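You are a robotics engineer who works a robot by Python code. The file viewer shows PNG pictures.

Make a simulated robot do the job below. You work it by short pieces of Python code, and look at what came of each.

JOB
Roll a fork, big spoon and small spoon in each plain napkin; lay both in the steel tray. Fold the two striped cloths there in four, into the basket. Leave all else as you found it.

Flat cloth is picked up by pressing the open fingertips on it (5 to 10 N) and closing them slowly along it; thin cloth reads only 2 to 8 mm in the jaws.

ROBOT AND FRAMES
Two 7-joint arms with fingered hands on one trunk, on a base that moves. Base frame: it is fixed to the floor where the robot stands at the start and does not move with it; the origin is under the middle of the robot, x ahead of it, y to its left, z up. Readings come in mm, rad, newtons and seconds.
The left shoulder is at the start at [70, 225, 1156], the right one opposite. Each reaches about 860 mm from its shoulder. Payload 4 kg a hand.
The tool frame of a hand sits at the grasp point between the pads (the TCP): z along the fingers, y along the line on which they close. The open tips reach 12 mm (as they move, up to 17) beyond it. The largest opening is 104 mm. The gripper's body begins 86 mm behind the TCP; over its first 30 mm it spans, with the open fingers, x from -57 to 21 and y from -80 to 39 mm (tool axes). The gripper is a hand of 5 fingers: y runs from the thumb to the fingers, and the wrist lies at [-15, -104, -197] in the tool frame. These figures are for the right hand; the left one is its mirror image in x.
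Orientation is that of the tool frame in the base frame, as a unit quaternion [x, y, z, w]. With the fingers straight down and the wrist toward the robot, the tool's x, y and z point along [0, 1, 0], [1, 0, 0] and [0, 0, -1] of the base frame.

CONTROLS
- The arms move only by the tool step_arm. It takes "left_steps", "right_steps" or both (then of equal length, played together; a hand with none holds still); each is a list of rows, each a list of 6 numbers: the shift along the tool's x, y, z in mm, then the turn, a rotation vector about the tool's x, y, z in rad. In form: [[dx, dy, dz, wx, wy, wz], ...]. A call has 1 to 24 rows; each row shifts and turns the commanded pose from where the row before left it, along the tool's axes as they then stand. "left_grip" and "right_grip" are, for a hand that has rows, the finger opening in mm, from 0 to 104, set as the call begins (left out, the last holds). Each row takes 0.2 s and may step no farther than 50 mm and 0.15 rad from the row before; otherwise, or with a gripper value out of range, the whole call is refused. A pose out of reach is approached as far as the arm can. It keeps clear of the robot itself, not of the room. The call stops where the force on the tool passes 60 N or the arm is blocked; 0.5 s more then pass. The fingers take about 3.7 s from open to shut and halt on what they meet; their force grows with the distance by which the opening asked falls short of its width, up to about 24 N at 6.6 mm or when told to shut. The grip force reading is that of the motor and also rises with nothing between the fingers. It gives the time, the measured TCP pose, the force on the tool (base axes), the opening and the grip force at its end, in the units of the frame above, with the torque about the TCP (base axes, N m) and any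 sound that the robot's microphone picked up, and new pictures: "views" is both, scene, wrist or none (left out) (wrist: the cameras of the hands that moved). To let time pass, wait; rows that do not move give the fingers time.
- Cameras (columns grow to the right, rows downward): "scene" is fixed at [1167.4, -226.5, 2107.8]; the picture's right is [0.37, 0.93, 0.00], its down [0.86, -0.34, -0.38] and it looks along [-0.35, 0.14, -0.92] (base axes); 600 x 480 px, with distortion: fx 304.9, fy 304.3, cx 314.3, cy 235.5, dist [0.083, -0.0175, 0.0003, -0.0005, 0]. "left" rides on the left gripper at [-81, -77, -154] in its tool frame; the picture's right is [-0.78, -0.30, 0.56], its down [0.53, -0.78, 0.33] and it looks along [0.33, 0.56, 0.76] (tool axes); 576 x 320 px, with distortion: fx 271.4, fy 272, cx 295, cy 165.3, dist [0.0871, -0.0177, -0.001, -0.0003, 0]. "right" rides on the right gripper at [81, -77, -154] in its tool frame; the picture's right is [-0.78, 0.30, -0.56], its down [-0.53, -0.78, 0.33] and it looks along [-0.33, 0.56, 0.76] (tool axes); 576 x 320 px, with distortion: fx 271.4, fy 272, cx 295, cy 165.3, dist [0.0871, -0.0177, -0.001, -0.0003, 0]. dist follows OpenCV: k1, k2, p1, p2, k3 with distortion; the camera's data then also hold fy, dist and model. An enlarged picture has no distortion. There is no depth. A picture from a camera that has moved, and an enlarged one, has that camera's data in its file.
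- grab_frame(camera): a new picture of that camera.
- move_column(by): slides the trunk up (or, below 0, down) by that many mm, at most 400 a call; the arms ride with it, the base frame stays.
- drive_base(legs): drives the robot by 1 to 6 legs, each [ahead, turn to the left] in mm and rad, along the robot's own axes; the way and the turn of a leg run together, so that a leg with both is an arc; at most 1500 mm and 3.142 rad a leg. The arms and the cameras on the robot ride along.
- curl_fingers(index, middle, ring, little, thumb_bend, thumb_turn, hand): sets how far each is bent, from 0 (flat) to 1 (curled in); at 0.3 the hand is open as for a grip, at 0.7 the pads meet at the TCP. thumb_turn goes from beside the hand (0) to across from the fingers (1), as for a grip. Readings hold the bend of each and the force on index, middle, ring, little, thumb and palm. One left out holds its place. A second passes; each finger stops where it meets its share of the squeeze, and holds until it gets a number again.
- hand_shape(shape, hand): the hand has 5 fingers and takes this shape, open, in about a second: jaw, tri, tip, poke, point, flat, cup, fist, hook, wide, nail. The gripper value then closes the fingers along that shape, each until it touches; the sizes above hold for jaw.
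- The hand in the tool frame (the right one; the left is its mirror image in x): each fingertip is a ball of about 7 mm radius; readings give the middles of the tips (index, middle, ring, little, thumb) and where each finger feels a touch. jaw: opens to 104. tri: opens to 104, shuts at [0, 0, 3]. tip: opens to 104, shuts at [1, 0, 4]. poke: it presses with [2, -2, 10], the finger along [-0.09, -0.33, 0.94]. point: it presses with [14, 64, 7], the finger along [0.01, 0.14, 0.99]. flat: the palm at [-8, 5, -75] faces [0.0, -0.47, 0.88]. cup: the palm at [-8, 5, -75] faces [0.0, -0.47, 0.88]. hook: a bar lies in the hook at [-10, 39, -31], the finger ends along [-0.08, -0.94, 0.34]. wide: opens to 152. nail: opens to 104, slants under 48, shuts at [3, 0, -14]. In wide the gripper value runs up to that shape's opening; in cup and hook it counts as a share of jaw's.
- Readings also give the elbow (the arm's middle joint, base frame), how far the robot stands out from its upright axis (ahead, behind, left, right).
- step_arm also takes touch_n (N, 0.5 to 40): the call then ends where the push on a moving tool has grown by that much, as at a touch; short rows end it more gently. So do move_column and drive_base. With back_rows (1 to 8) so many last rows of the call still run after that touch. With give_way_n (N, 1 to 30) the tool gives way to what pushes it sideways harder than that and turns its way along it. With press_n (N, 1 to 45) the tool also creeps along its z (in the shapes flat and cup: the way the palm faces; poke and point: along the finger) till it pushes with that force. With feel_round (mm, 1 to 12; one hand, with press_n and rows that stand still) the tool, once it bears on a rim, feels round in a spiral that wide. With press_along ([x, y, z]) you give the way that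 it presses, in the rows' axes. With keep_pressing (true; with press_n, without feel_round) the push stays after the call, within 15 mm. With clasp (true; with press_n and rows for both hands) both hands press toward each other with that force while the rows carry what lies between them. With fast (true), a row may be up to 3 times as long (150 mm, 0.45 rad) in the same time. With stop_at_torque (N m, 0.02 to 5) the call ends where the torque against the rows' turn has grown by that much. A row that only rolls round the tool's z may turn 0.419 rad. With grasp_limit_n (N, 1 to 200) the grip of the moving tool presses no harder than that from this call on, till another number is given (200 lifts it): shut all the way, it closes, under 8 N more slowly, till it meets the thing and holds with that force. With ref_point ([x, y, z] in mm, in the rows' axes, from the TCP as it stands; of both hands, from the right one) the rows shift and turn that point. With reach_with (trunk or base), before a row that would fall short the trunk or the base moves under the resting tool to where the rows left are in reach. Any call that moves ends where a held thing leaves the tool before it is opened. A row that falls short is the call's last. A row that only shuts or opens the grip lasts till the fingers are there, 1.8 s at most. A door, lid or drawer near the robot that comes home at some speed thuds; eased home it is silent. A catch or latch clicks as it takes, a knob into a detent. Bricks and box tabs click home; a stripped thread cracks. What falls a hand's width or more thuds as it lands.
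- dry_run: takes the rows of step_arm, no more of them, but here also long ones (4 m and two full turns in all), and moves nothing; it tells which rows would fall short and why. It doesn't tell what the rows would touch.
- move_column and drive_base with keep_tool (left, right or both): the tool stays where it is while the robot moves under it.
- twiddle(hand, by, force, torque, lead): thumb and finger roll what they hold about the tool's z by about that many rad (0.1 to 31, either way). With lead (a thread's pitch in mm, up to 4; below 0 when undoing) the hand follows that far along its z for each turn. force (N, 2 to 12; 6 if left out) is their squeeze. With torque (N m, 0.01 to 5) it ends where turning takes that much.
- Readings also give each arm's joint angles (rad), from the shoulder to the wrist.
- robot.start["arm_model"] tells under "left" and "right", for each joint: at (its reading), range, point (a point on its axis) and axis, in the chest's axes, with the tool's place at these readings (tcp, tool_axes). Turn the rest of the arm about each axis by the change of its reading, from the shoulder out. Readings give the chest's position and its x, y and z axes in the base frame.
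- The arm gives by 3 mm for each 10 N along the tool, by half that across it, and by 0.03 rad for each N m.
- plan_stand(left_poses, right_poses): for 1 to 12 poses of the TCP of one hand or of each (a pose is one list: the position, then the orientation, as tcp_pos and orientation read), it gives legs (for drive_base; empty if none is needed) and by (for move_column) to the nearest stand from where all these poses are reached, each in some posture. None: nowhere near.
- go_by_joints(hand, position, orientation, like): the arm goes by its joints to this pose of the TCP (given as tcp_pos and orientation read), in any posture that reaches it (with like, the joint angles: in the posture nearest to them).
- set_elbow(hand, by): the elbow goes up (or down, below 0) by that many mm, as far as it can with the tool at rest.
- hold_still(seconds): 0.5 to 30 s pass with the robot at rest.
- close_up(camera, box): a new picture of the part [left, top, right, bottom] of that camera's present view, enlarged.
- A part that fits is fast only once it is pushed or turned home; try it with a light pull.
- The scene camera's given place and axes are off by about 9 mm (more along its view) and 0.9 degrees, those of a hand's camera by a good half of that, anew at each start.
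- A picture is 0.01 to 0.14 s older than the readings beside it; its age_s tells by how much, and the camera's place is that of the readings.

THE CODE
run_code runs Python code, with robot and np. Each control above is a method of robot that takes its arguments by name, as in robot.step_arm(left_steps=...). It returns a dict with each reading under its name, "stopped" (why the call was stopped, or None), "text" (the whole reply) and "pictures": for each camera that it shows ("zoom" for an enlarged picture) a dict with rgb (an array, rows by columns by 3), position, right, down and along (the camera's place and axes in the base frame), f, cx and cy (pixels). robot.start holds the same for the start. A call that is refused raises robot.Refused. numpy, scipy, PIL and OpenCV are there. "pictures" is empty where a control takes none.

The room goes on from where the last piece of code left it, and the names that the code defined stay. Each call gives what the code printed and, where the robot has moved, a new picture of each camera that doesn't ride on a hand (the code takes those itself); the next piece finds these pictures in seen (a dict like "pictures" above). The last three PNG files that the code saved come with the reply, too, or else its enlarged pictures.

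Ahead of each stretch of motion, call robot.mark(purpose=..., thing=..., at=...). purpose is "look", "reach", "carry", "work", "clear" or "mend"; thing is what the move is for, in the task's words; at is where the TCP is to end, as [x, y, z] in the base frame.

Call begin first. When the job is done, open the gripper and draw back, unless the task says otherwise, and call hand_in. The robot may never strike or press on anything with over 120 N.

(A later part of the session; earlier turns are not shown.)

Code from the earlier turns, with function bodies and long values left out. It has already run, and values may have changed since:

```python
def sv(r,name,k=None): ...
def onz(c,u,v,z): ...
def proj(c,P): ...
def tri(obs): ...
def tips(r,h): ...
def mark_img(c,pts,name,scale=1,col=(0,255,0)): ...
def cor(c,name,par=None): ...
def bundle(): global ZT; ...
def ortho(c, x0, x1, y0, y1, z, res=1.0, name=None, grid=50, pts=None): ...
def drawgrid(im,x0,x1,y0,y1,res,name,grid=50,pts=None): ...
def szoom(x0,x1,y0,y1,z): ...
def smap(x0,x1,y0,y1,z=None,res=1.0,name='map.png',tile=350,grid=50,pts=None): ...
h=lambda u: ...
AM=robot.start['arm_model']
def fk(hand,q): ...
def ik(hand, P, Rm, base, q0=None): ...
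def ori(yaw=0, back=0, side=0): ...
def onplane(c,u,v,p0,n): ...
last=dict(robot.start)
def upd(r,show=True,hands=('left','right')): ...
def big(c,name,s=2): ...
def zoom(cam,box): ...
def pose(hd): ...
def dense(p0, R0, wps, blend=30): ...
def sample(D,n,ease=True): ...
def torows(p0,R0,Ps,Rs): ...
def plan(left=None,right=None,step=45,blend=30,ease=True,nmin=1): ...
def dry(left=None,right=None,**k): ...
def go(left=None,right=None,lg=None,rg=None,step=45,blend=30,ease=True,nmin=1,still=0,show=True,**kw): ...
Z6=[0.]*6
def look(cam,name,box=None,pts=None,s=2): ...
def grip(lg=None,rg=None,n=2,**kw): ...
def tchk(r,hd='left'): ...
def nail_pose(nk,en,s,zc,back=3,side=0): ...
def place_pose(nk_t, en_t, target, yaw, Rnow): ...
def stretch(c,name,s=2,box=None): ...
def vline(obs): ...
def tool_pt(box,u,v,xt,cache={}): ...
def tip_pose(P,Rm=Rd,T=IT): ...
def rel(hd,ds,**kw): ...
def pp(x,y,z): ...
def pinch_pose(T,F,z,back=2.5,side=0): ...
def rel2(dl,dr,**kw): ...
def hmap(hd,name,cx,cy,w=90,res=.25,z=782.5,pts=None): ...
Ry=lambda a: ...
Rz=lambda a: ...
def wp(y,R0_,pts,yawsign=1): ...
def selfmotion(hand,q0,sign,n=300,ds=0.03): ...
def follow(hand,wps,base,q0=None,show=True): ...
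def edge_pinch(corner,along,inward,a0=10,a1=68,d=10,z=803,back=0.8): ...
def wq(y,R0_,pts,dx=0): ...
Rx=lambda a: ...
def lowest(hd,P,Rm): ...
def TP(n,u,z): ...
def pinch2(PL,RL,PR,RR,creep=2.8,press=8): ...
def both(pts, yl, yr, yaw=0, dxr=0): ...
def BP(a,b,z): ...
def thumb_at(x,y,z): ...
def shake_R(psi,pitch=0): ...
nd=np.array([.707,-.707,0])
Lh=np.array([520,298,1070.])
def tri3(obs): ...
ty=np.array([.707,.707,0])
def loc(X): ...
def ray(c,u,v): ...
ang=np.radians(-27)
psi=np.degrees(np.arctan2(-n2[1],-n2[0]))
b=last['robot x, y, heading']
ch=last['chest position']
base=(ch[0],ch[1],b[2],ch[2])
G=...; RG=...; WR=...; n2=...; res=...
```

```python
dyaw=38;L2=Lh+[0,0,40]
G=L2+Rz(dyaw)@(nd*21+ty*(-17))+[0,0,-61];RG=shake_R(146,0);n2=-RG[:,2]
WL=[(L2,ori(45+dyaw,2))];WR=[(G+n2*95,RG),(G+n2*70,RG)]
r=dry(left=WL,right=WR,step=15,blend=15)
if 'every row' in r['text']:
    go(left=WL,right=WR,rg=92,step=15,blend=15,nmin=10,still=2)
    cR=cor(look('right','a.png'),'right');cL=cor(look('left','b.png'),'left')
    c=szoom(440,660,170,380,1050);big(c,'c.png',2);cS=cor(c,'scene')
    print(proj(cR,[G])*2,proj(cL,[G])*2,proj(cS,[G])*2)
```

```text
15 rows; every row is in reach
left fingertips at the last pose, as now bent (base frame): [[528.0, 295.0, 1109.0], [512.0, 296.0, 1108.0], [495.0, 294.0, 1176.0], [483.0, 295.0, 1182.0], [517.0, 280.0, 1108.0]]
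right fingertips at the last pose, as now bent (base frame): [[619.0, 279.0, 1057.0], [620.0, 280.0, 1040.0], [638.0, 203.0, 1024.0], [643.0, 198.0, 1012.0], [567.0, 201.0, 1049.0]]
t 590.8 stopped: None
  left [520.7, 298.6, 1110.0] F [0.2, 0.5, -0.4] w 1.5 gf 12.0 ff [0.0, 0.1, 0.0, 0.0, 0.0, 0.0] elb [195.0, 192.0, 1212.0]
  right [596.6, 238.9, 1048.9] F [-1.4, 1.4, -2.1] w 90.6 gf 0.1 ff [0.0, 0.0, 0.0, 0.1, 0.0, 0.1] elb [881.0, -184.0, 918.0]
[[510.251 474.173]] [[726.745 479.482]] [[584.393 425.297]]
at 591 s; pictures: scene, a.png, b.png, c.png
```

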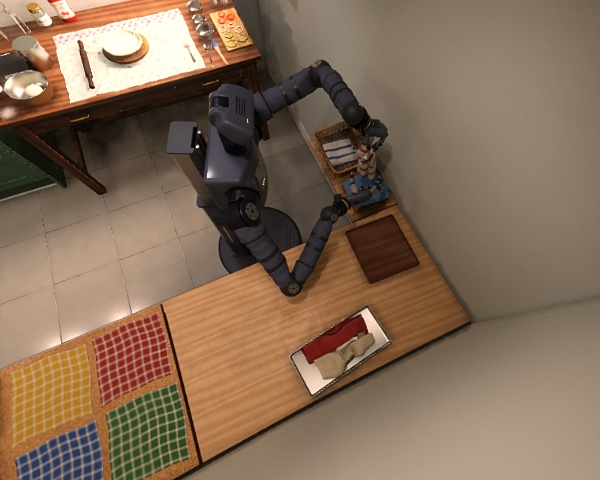

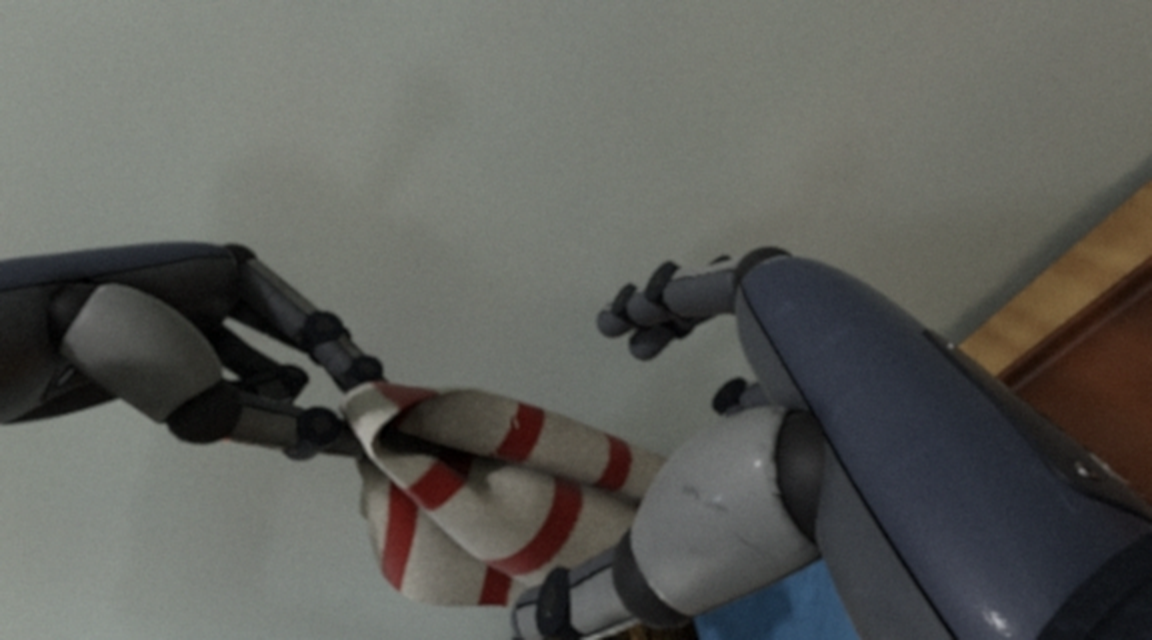

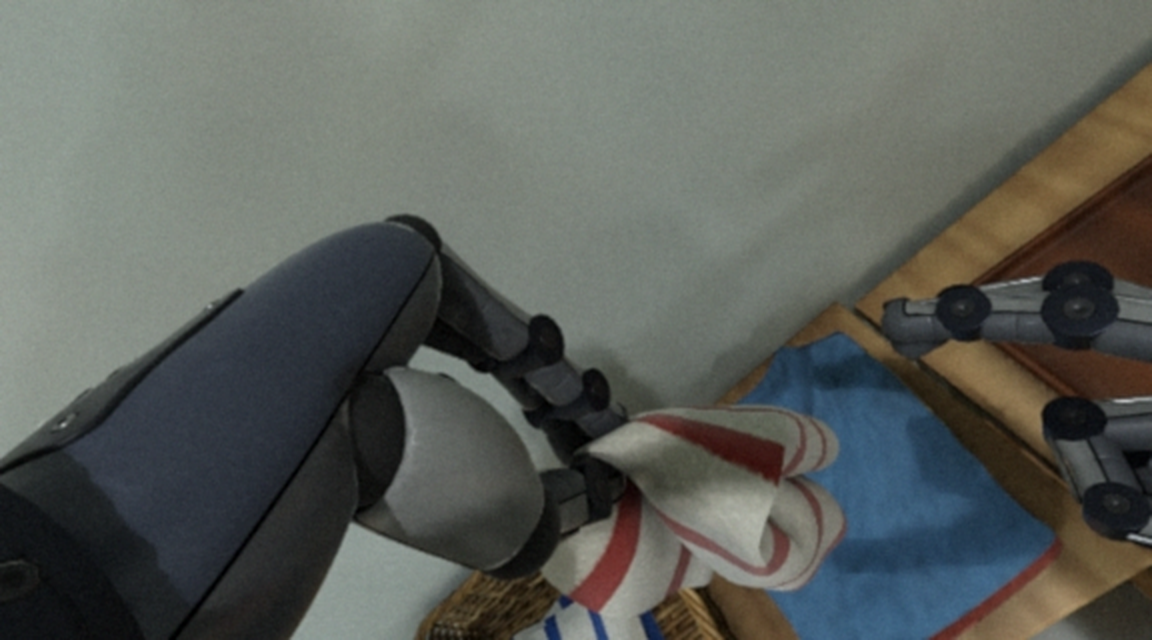

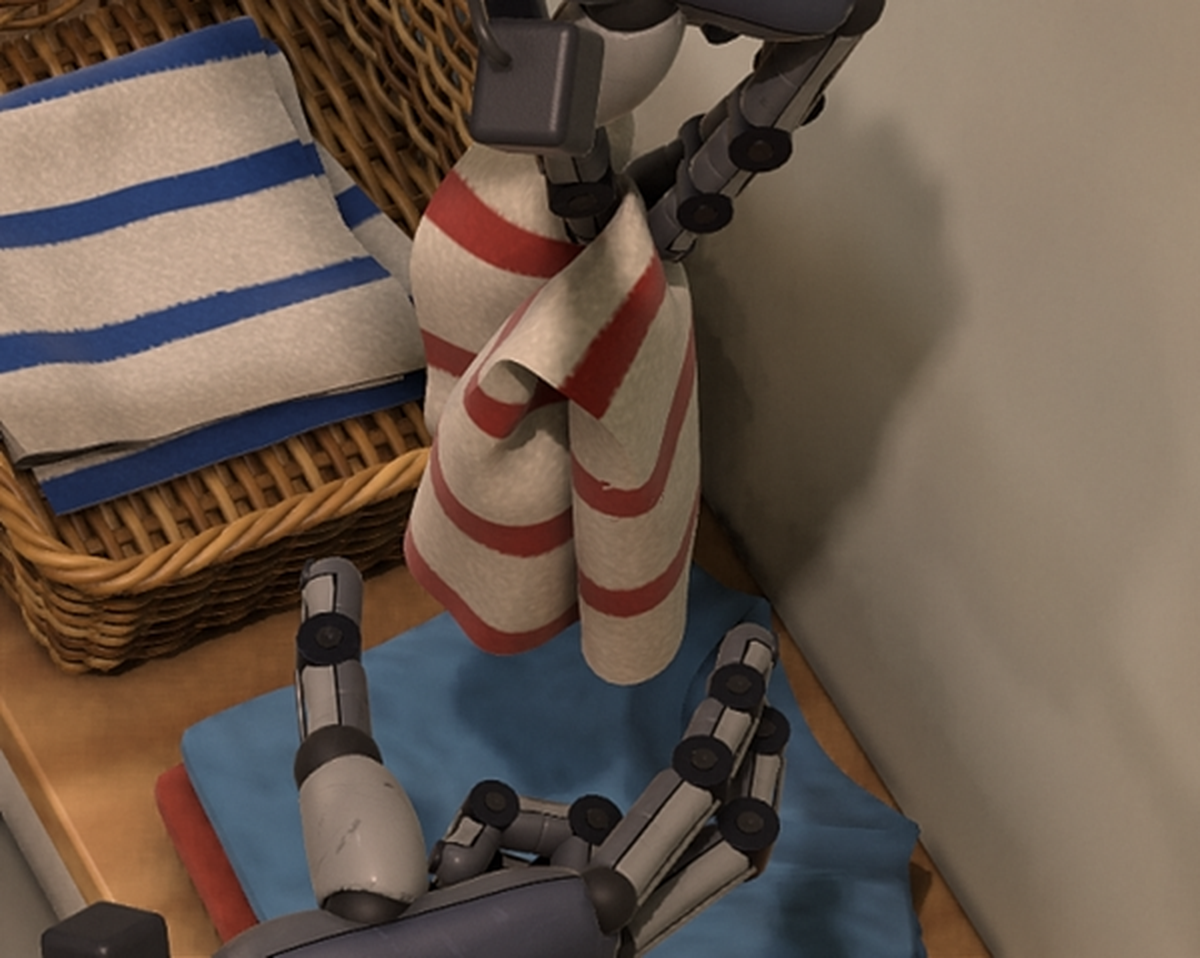

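```python
go(right=[(G+n2*30,RG),(G,RG)],step=15,blend=10,grasp_limit_n=12)
upd(robot.step_arm(right_steps=[Z6]*8,right_grip=0),True,('right',))
for i in range(2):
    if last['right_width']>8: upd(robot.step_arm(right_steps=[Z6]*6),True,('right',))
print(last['right_fingertips'])
look('right','a.png');look('left','b.png')
c=szoom(440,660,170,380,1050);big(c,'c.png',2)
```

```text
t 592.6 stopped: None
  right [539.0, 279.0, 1049.0] F [-0.5, 3.0, -3.9] w 90.6 gf 0.1 ff [0.1, 0.0, 0.0, 0.1, 0.1, 0.0] elb [830.0, -126.0, 897.0]
t 598.3 stopped: None
  right [539.3, 278.9, 1048.9] F [-0.2, 3.4, -3.0] w 0.0 gf 11.8 ff [0.1, 0.0, 0.0, 0.0, 0.1, 0.0] elb [830.0, -126.0, 897.0]
[[9.7, 2.5, 4.0], [-7.9, 4.4, 3.7], [-24.6, -4.8, -65.9], [-36.6, -6.5, -71.7], [-0.3, -12.9, 4.7]]
at 599 s; pictures: scene, a.png, b.png, c.png
```

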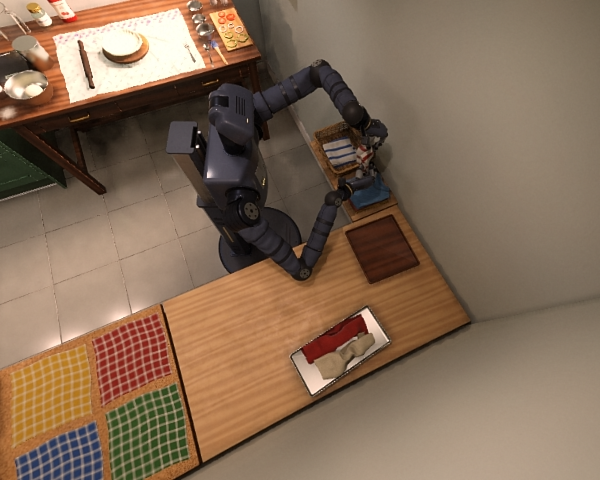

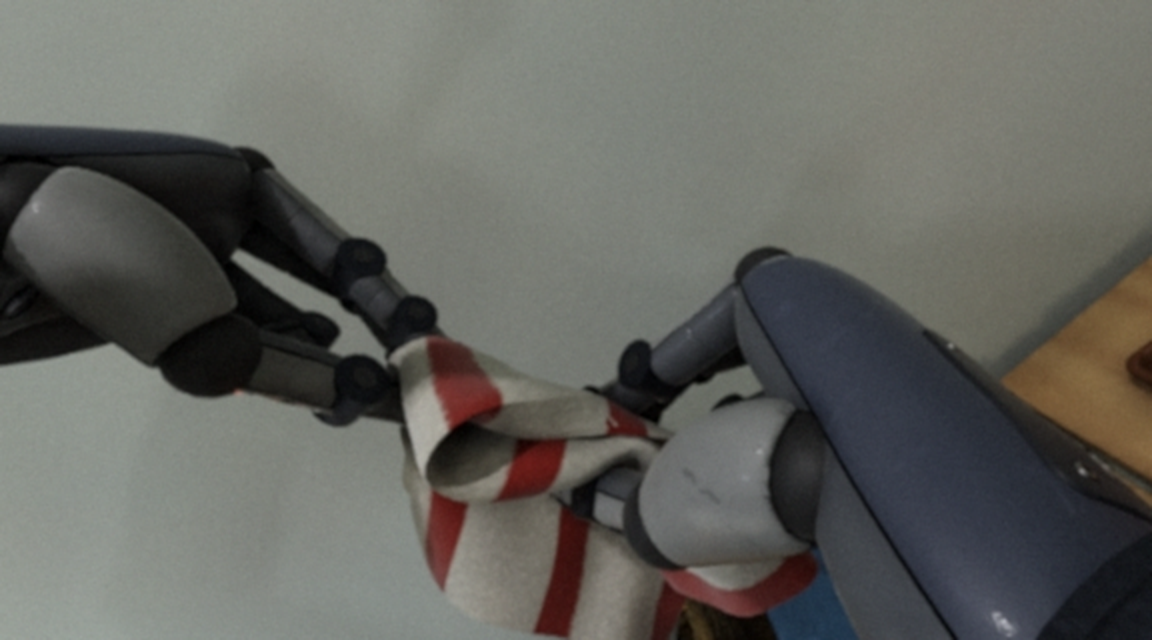

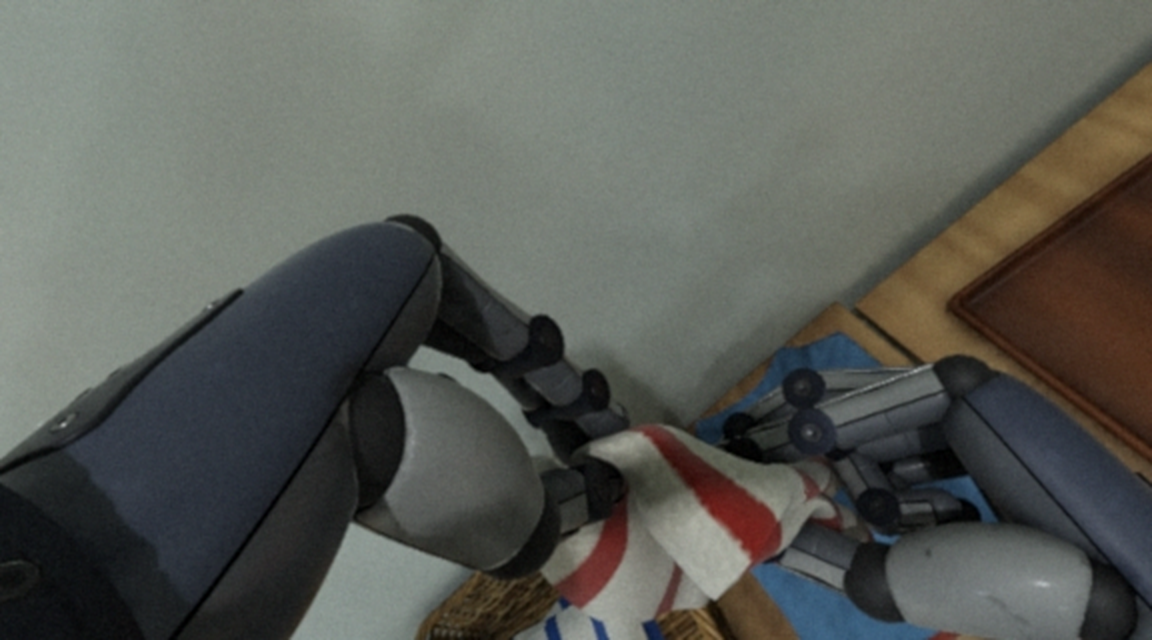

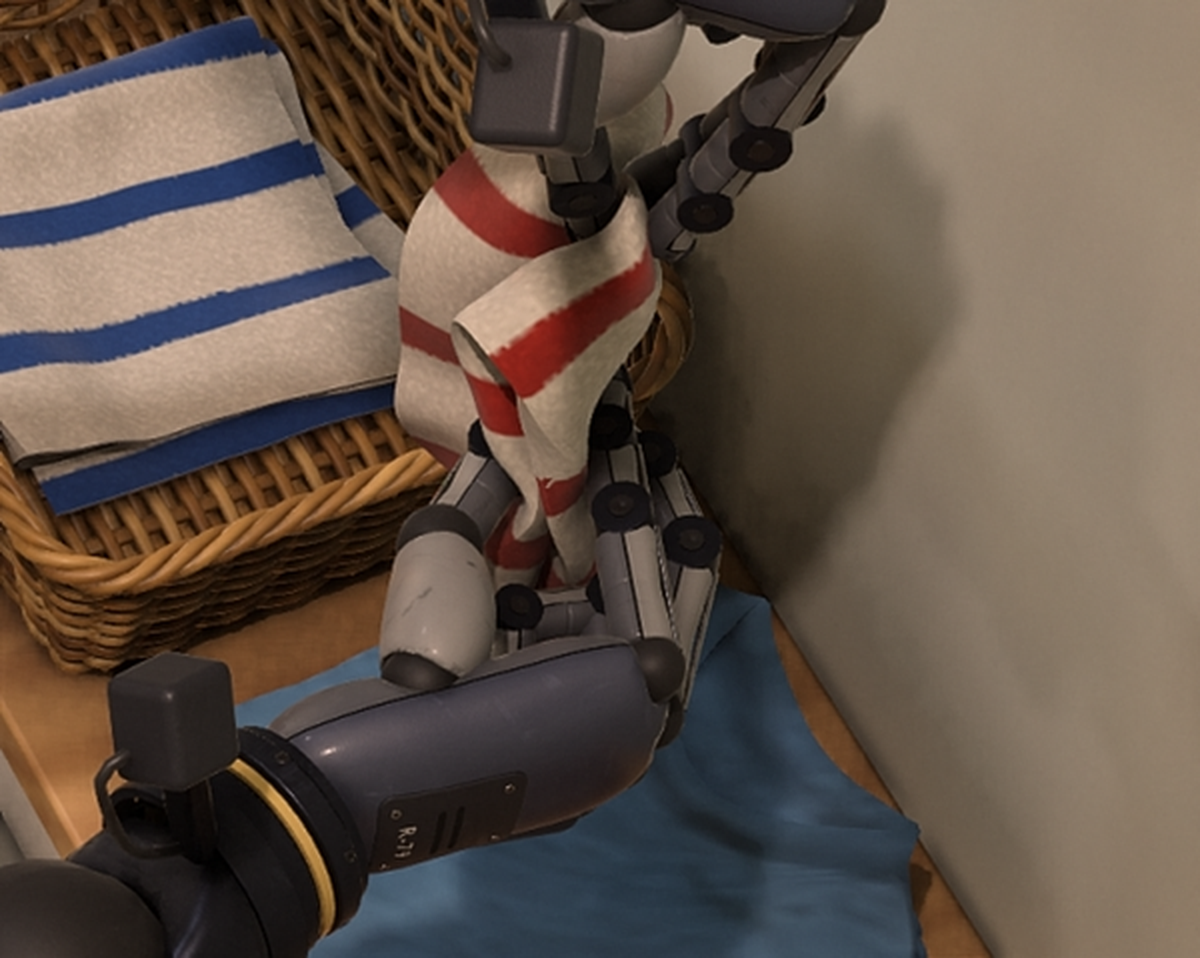

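```python
PL_,RL_=pose('left')
WL=[(PL_+[-12,0,35],RL_),(np.array([420,270,1160.]),ori(70,5)),(np.array([215,120,1110.]),ori(35,10))]
Rmid=Rz(35)@shake_R(146,48)
WR=[(G+[0,-3,-5],Rz(5)@shake_R(146,12)),(G+[8,-10,-15],Rmid),(np.array([545,262,1025.]),ori(135,3))]
res=follow('right',[pose('right')]+WR,base,show=False)
for x in res: print(x)
res=follow('left',[pose('left')]+WL,base,show=False)
for x in res: print(x)
r=dry(left=WL)
```

```text
(0.0, array([ 0.7 ,  0.48, -0.82,  2.06,  0.14, -0.66,  2.26]), array([ 830., -126.,  897.]))
(0.0, array([ 0.91,  0.59, -0.94,  2.06,  0.45, -0.74,  2.1 ]), array([ 868., -109.,  952.]))
(0.0, array([ 1.21,  0.49, -0.9 ,  1.73,  1.31, -1.15,  0.96]), array([ 858.,  -50., 1022.]))
(0.0, array([ 1.41,  0.36, -1.04,  1.61,  1.39, -1.35,  0.04]), array([ 828.,   -9., 1077.]))
(0.0, array([ 1.87,  0.41, -1.38,  1.65,  1.19, -1.75,  1.35]), array([ 195.,  192., 1213.]))
(0.0, array([ 1.93,  0.42, -1.35,  1.61,  1.23, -1.79,  1.3 ]), array([ 190.,  186., 1229.]))
(0.0, array([ 1.92,  0.74, -1.23,  1.92,  1.34, -1.72,  1.1 ]), array([  86.,  169., 1211.]))
(0.0, array([ 0.66,  1.04,  0.55,  2.4 ,  1.9 , -1.97,  0.39]), array([ -33.,   74., 1003.]))
11 rows; every row is in reach
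left fingertips at the last pose, as now bent (base frame): [[218.0, 111.0, 1110.0], [209.0, 124.0, 1109.0], [188.0, 130.0, 1175.0], [180.0, 139.0, 1181.0], [200.0, 110.0, 1107.0]]
at 599 s; pictures: scene
```

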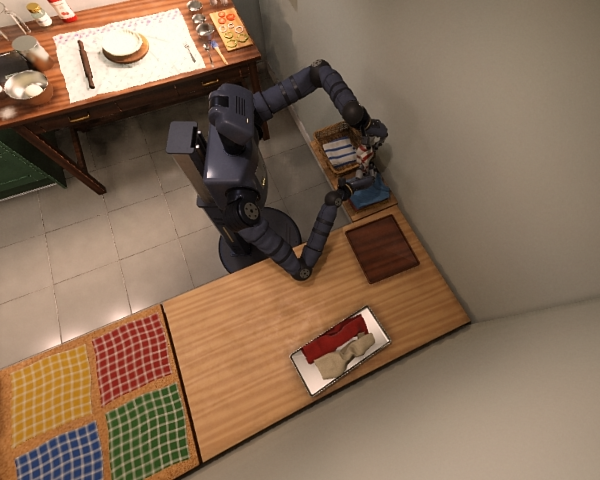

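```python
WL=[(PL_+[-12,0,35],RL_),(np.array([420,275,1150.]),ori(65,8)),(np.array([230,225,1060.]),ori(25,25))]
res=follow('left',[pose('left')]+WL,base)
robot.mark(purpose="mend",thing="red striped cloth, hang it from its folded side",at=[545,262,1025])
upd(robot.step_arm(left_steps=[Z6]*4,left_grip=36),True,('left',))
go(left=WL,step=35)
look('right','a.png')
go(right=WR,step=20,blend=15,still=2)
look('right','b.png');look('left','a2.png')
c=szoom(440,660,150,380,980);big(c,'c.png',2)
```

```text
left [0.0, 0.0, 0.0, 0.0] [ 2.05  1.81 -1.69  2.18  2.13 -0.92 -0.48] [-118.  -66. 1088.]
t 600.4 stopped: None
  left [520.9, 298.6, 1110.7] F [0.2, 0.3, -0.6] w 37.0 gf 0.3 ff [0.1, 0.0, 0.0, 0.0, 0.0, 0.0] elb [195.0, 192.0, 1213.0]
t 603.5 stopped: None
  left [229.6, 223.5, 1061.3] F [1.6, -1.3, -1.4] w 37.0 gf 0.1 ff [0.1, 0.1, 0.0, 0.0, 0.1, 0.1] elb [-121.0, -80.0, 1125.0]
t 612.2 stopped: None
  right [544.8, 262.2, 1025.0] F [-2.2, 0.7, -0.6] w 0.0 gf 12.2 ff [0.1, 0.0, 0.0, 0.1, 0.0, 0.0] elb [849.0, -24.0, 1141.0]
at 612 s; pictures: scene, b.png, a2.png, c.png
```

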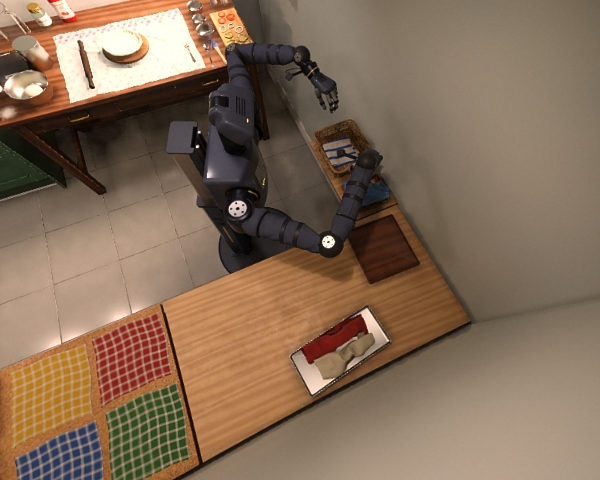

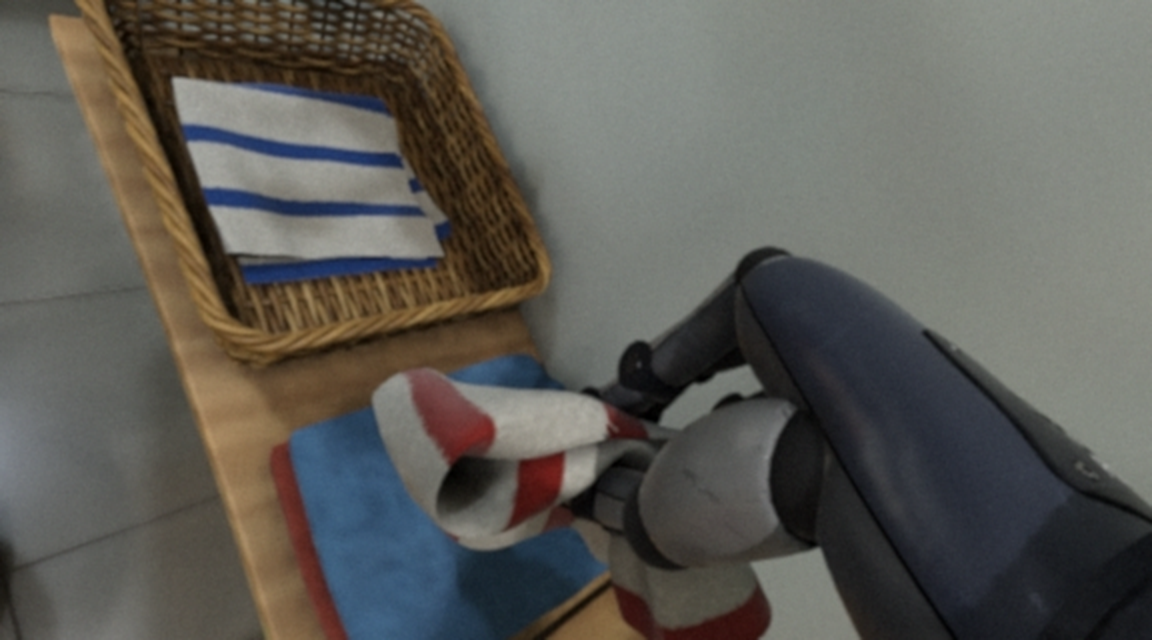

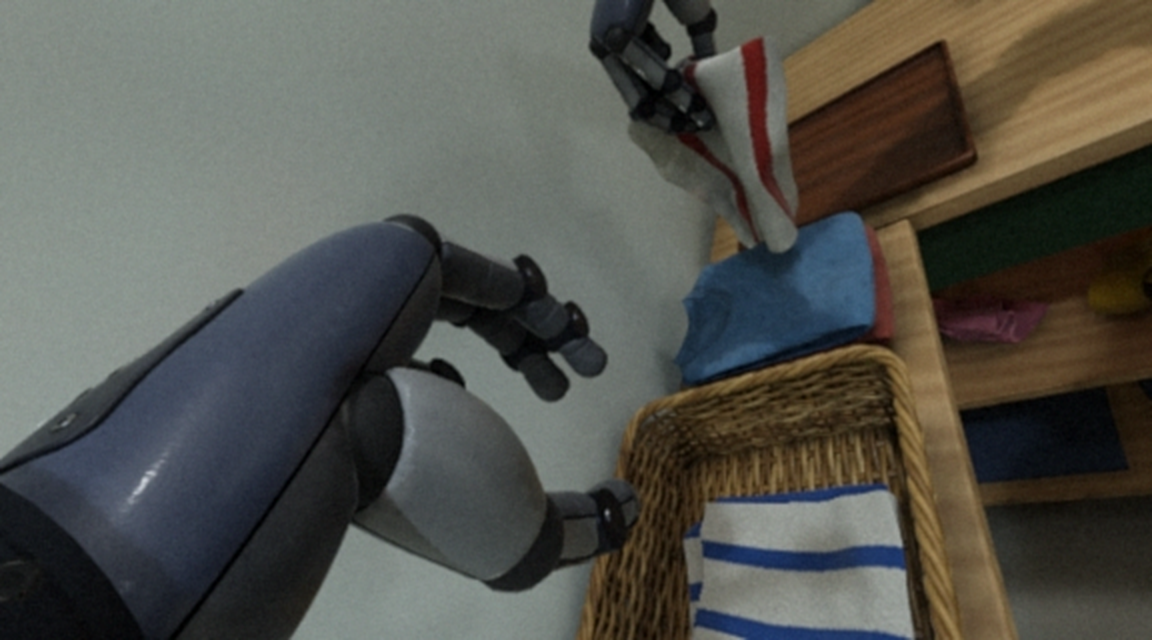

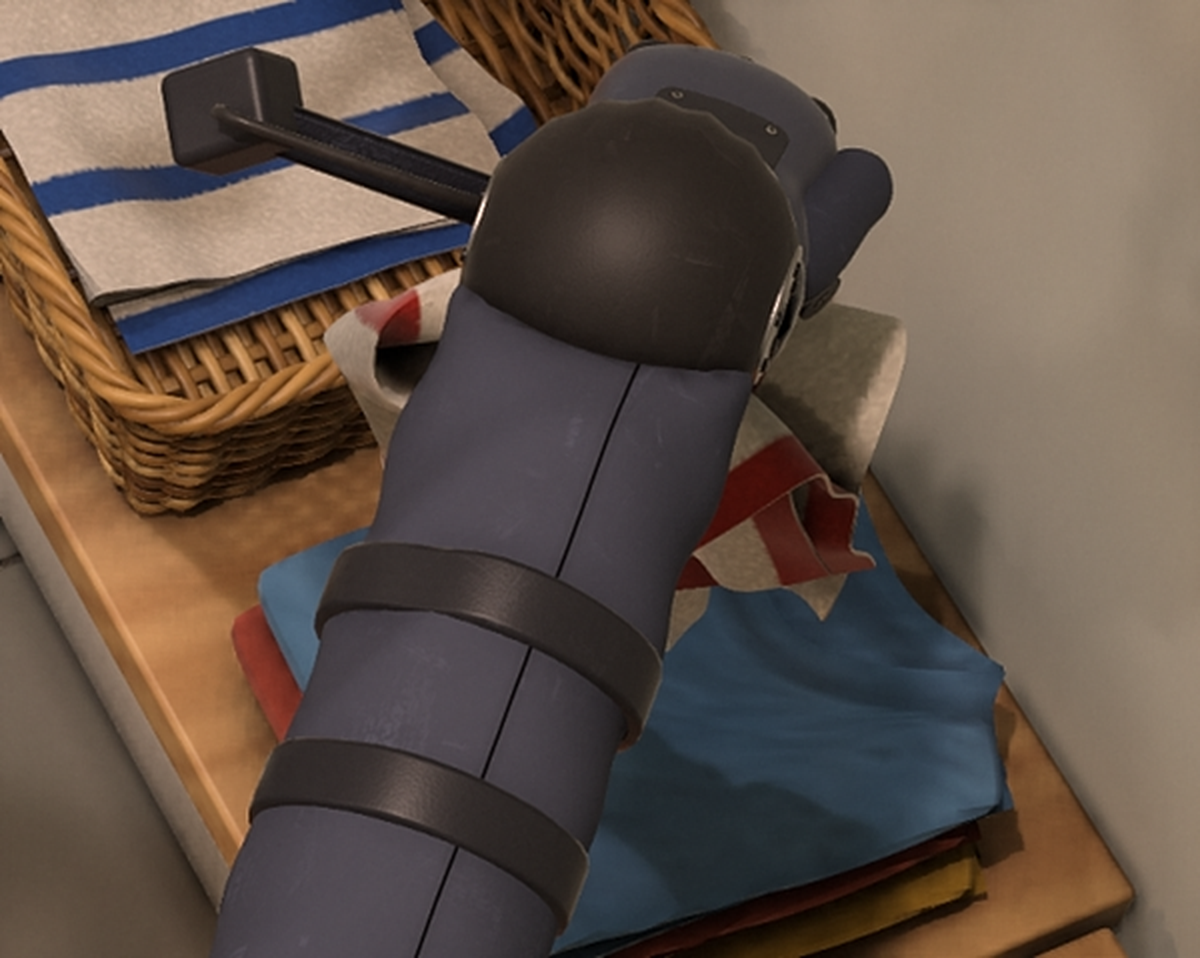

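```python
look('left','a.png',box=[290,0,430,140]);look('right','b.png',box=[170,170,420,320])
c=szoom(540,640,250,370,960);big(c,'c.png',2)
```

```text
at 612 s; pictures: a.png, b.png, c.png
```

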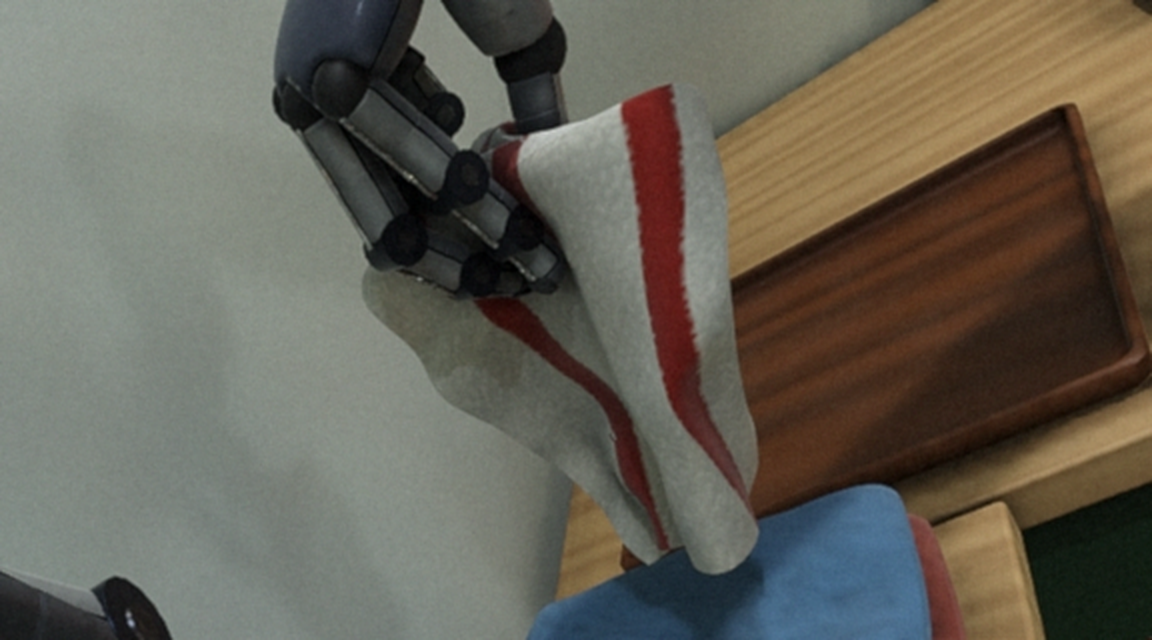

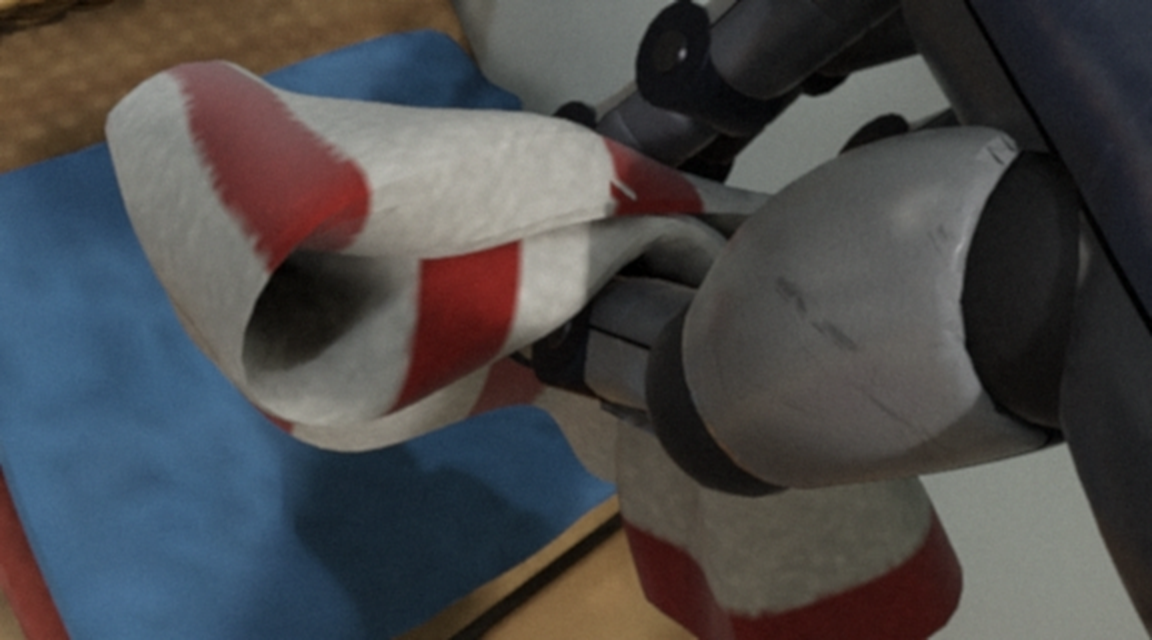

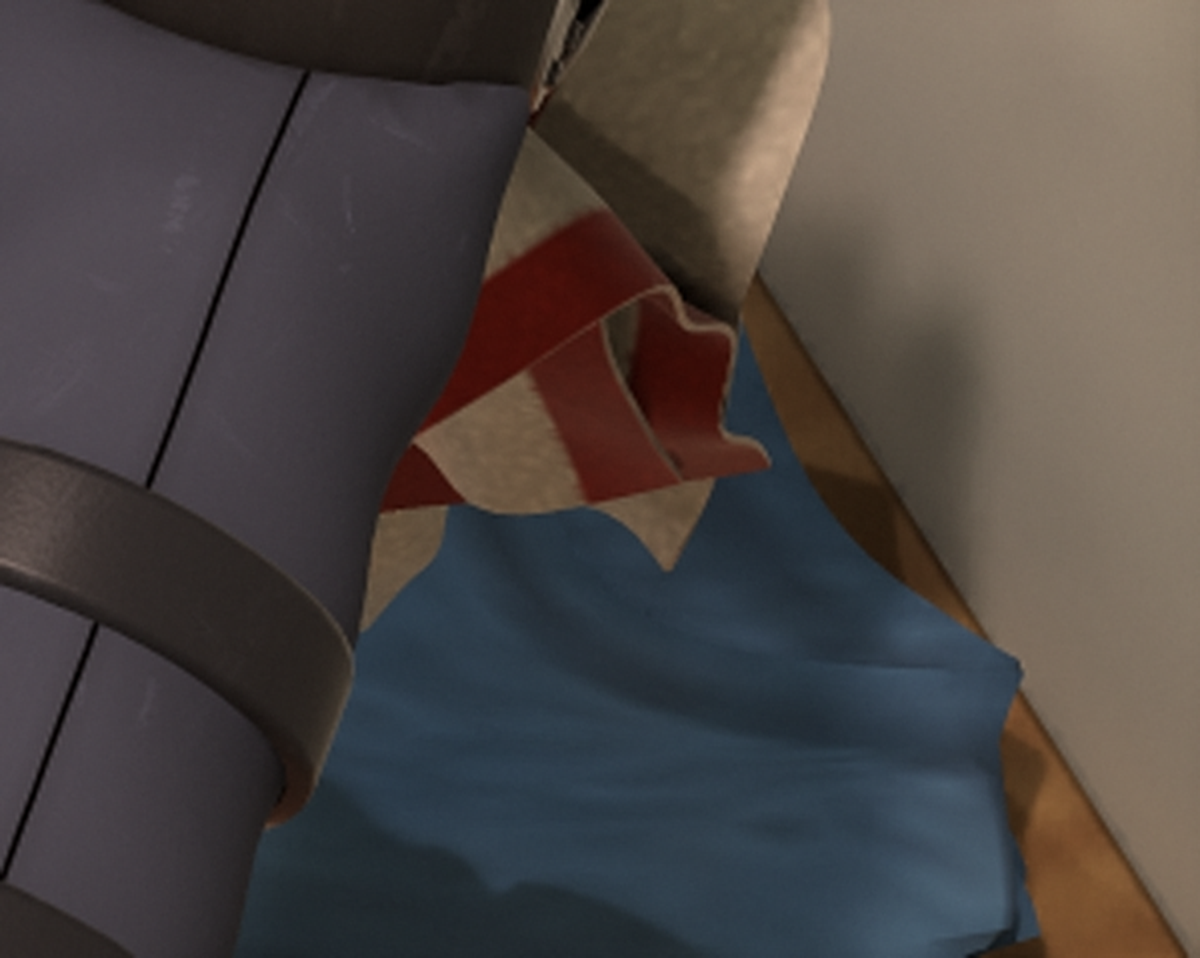

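```python
robot.mark(purpose="carry",thing="red striped cloth, into the basket",at=[float(v) for v in BP(32,0,858)])
r=upd(robot.drive_base(legs=[[0,0.48]]))
b=last['robot x, y, heading'];ch=last['chest position'];print(b,ch,last['stands out']);base=(ch[0],ch[1],b[2],ch[2])
c=szoom(150,420,130,400,980);big(c,'c.png',2)
look('left','a.png');look('right','b.png')
WR=[(BP(-100,0,1025),ori(176,3)),(BP(-180,0,1015),ori(183.6,3)),(BP(-185,0,965),ori(183.6,4)),(BP(-150,0,945),ori(183.6,6)),(BP(-85,0,897),ori(183.6,16)),(BP(-25,0,866),ori(183.6,23)),(BP(32,0,856),ori(183.6,24))]
for x in follow('right',[pose('right')]+WR,base,show=False): print(x)
```

```text
t 614.5 stopped: None
  left [22.7, 92.0, 1060.9] F [0.4, -0.1, -1.8] w 37.0 gf 0.1 ff [0.0, 0.1, 0.0, 0.0, 0.0, 0.0] elb [-149.0, -338.0, 1121.0]
  right [284.3, 271.1, 1024.8] F [-1.1, 0.4, -0.5] w 0.0 gf 11.8 ff [0.0, 0.0, 0.0, 0.0, 0.0, 0.0] elb [687.0, 159.0, 1141.0]
[393.7, -265.2, 1.72] [395.3, -263.8, 1116.8] [610.0, 270.0, 620.0, 420.0]
(0.0, array([ 1.64,  0.45, -1.36,  1.61,  1.61, -1.11,  0.06]), array([ 686.,  159., 1141.]))
(0.0, array([ 1.62,  0.13, -1.31,  1.19,  1.72, -1.16, -0.31]), array([ 582.,  168., 1137.]))
(0.0, array([ 1.62, -0.17, -1.28,  0.78,  1.77, -1.2 , -0.57]), array([ 486.,  145., 1139.]))
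(0.0, array([ 1.53, -0.15, -1.32,  0.82,  1.74, -1.12, -0.59]), array([ 490.,  148., 1108.]))
(0.0, array([ 1.46, -0.  , -1.32,  1.02,  1.72, -1.07, -0.56]), array([ 538.,  160., 1087.]))
(0.0, array([ 1.26,  0.26, -1.25,  1.29,  1.75, -0.92, -0.68]), array([ 628.,  155., 1024.]))
(0.0, array([ 1.09,  0.44, -1.15,  1.39,  1.85, -0.88, -0.89]), array([688., 130., 983.]))
(0.0, array([ 1.03,  0.56, -1.09,  1.44,  1.93, -0.93, -1.  ]), array([729., 112., 975.]))
at 616 s; pictures: scene, c.png, a.png, b.png
```

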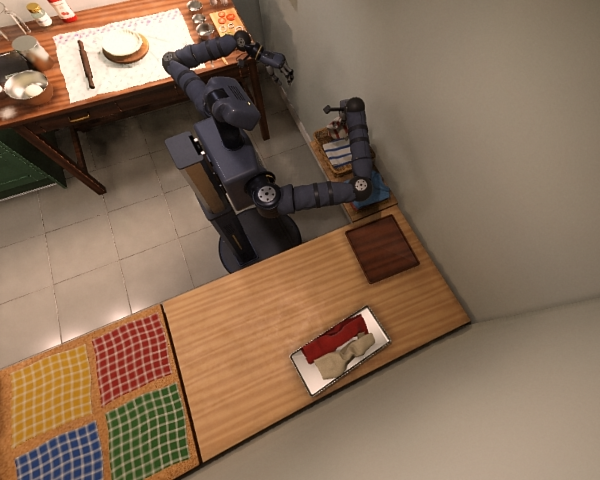

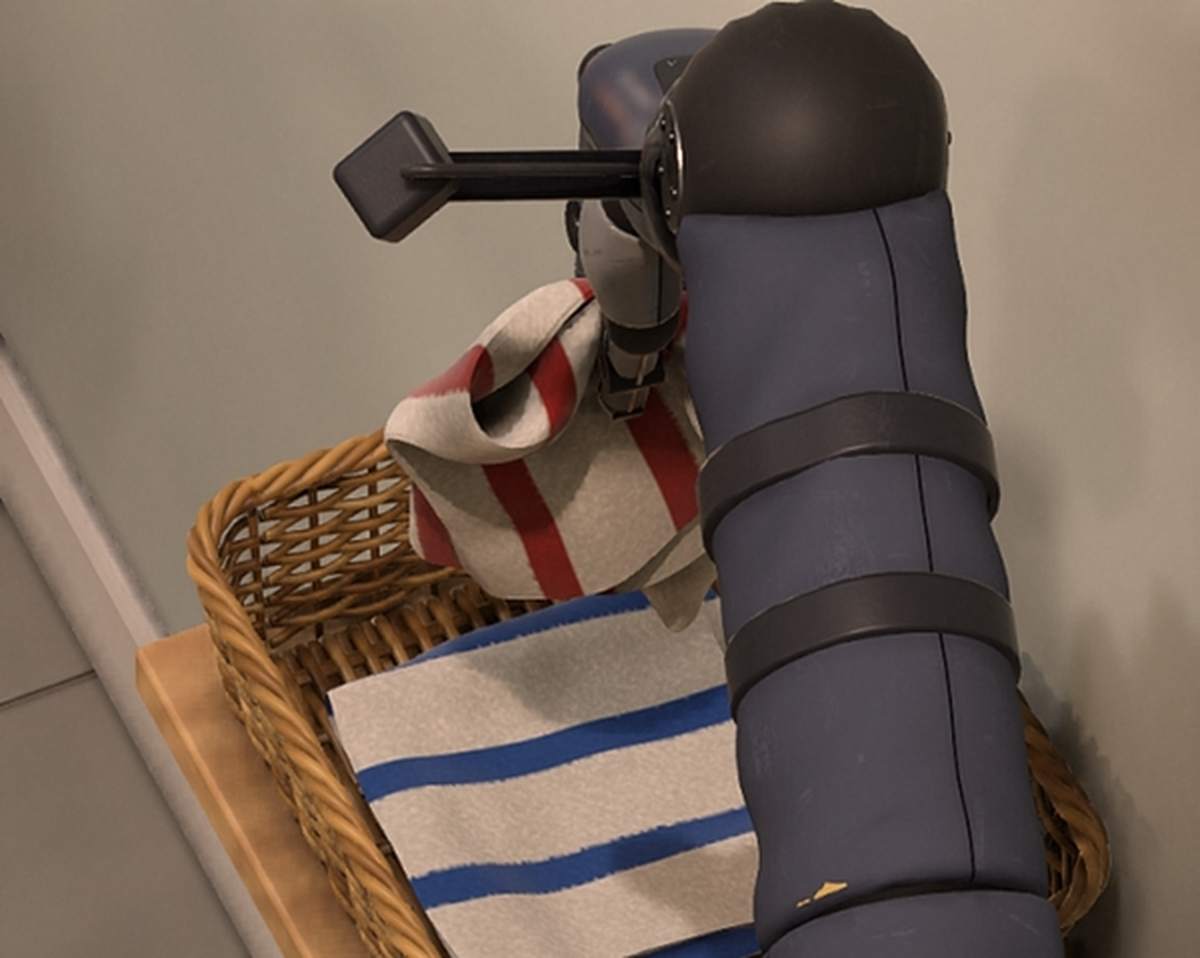

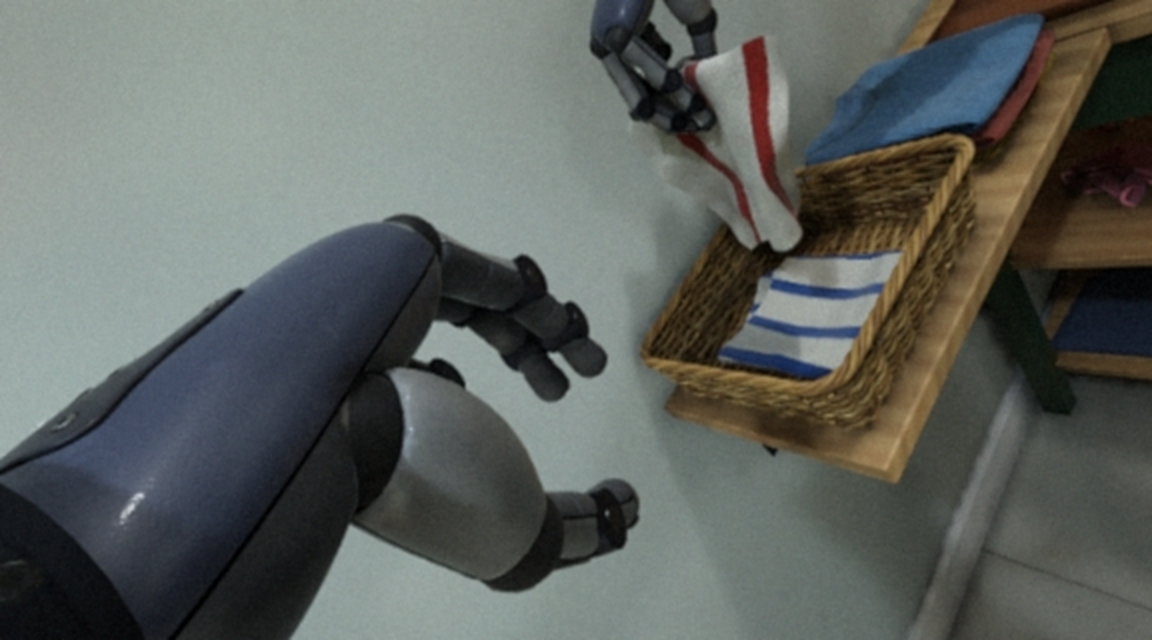

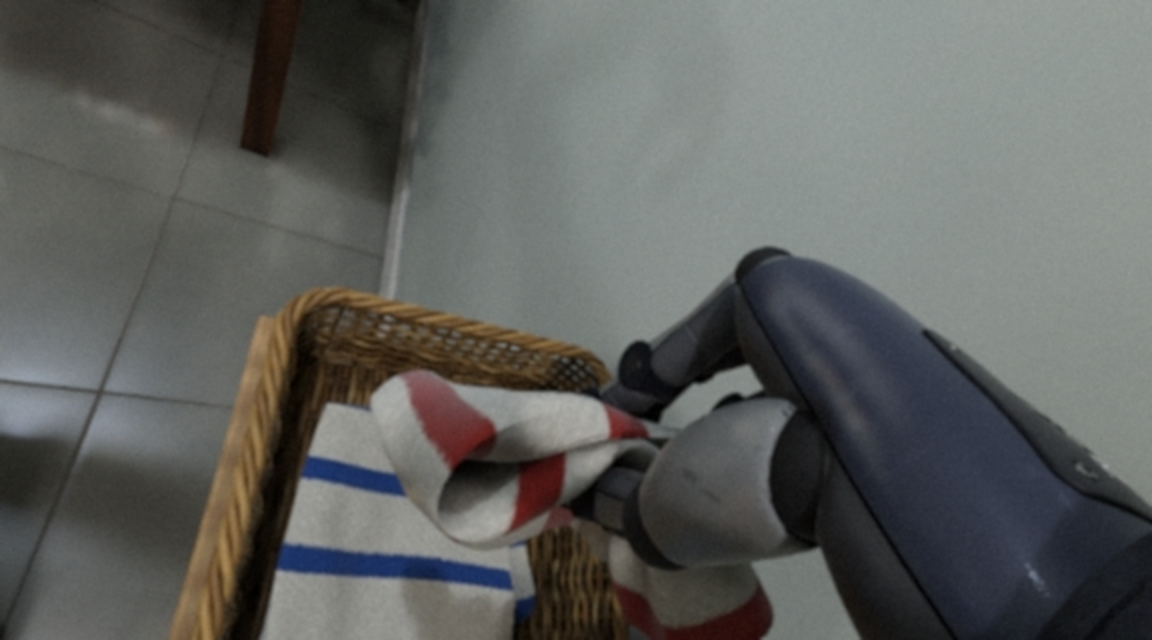

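```python
WR=[(BP(-100,-4,1025),ori(176,3)),(BP(-185,-4,1012),ori(183.6,3)),(BP(-192,-4,960),ori(183.6,4)),(BP(-165,-4,935),ori(183.6,5))]
r=dry(right=WR,step=25)
go(right=WR,step=25,blend=25)
look('left','a.png',box=[290,60,576,320]);look('right','b.png')
c=szoom(60,260,170,390,900);big(c,'c.png',2)
```

```text
13 rows; every row is in reach
right fingertips at the last pose, as now bent (base frame): [[127.0, 269.0, 932.0], [123.0, 285.0, 932.0], [137.0, 303.0, 1000.0], [139.0, 315.0, 1006.0], [141.0, 279.0, 930.0]]
t 618.7 stopped: None
  right [128.9, 277.6, 934.3] F [-0.9, 0.1, -1.7] w 0.0 gf 11.8 ff [0.1, 0.0, 0.1, 0.0, 0.1, 0.1] elb [524.0, 158.0, 1103.0]
at 619 s; pictures: scene, a.png, b.png, c.png
```

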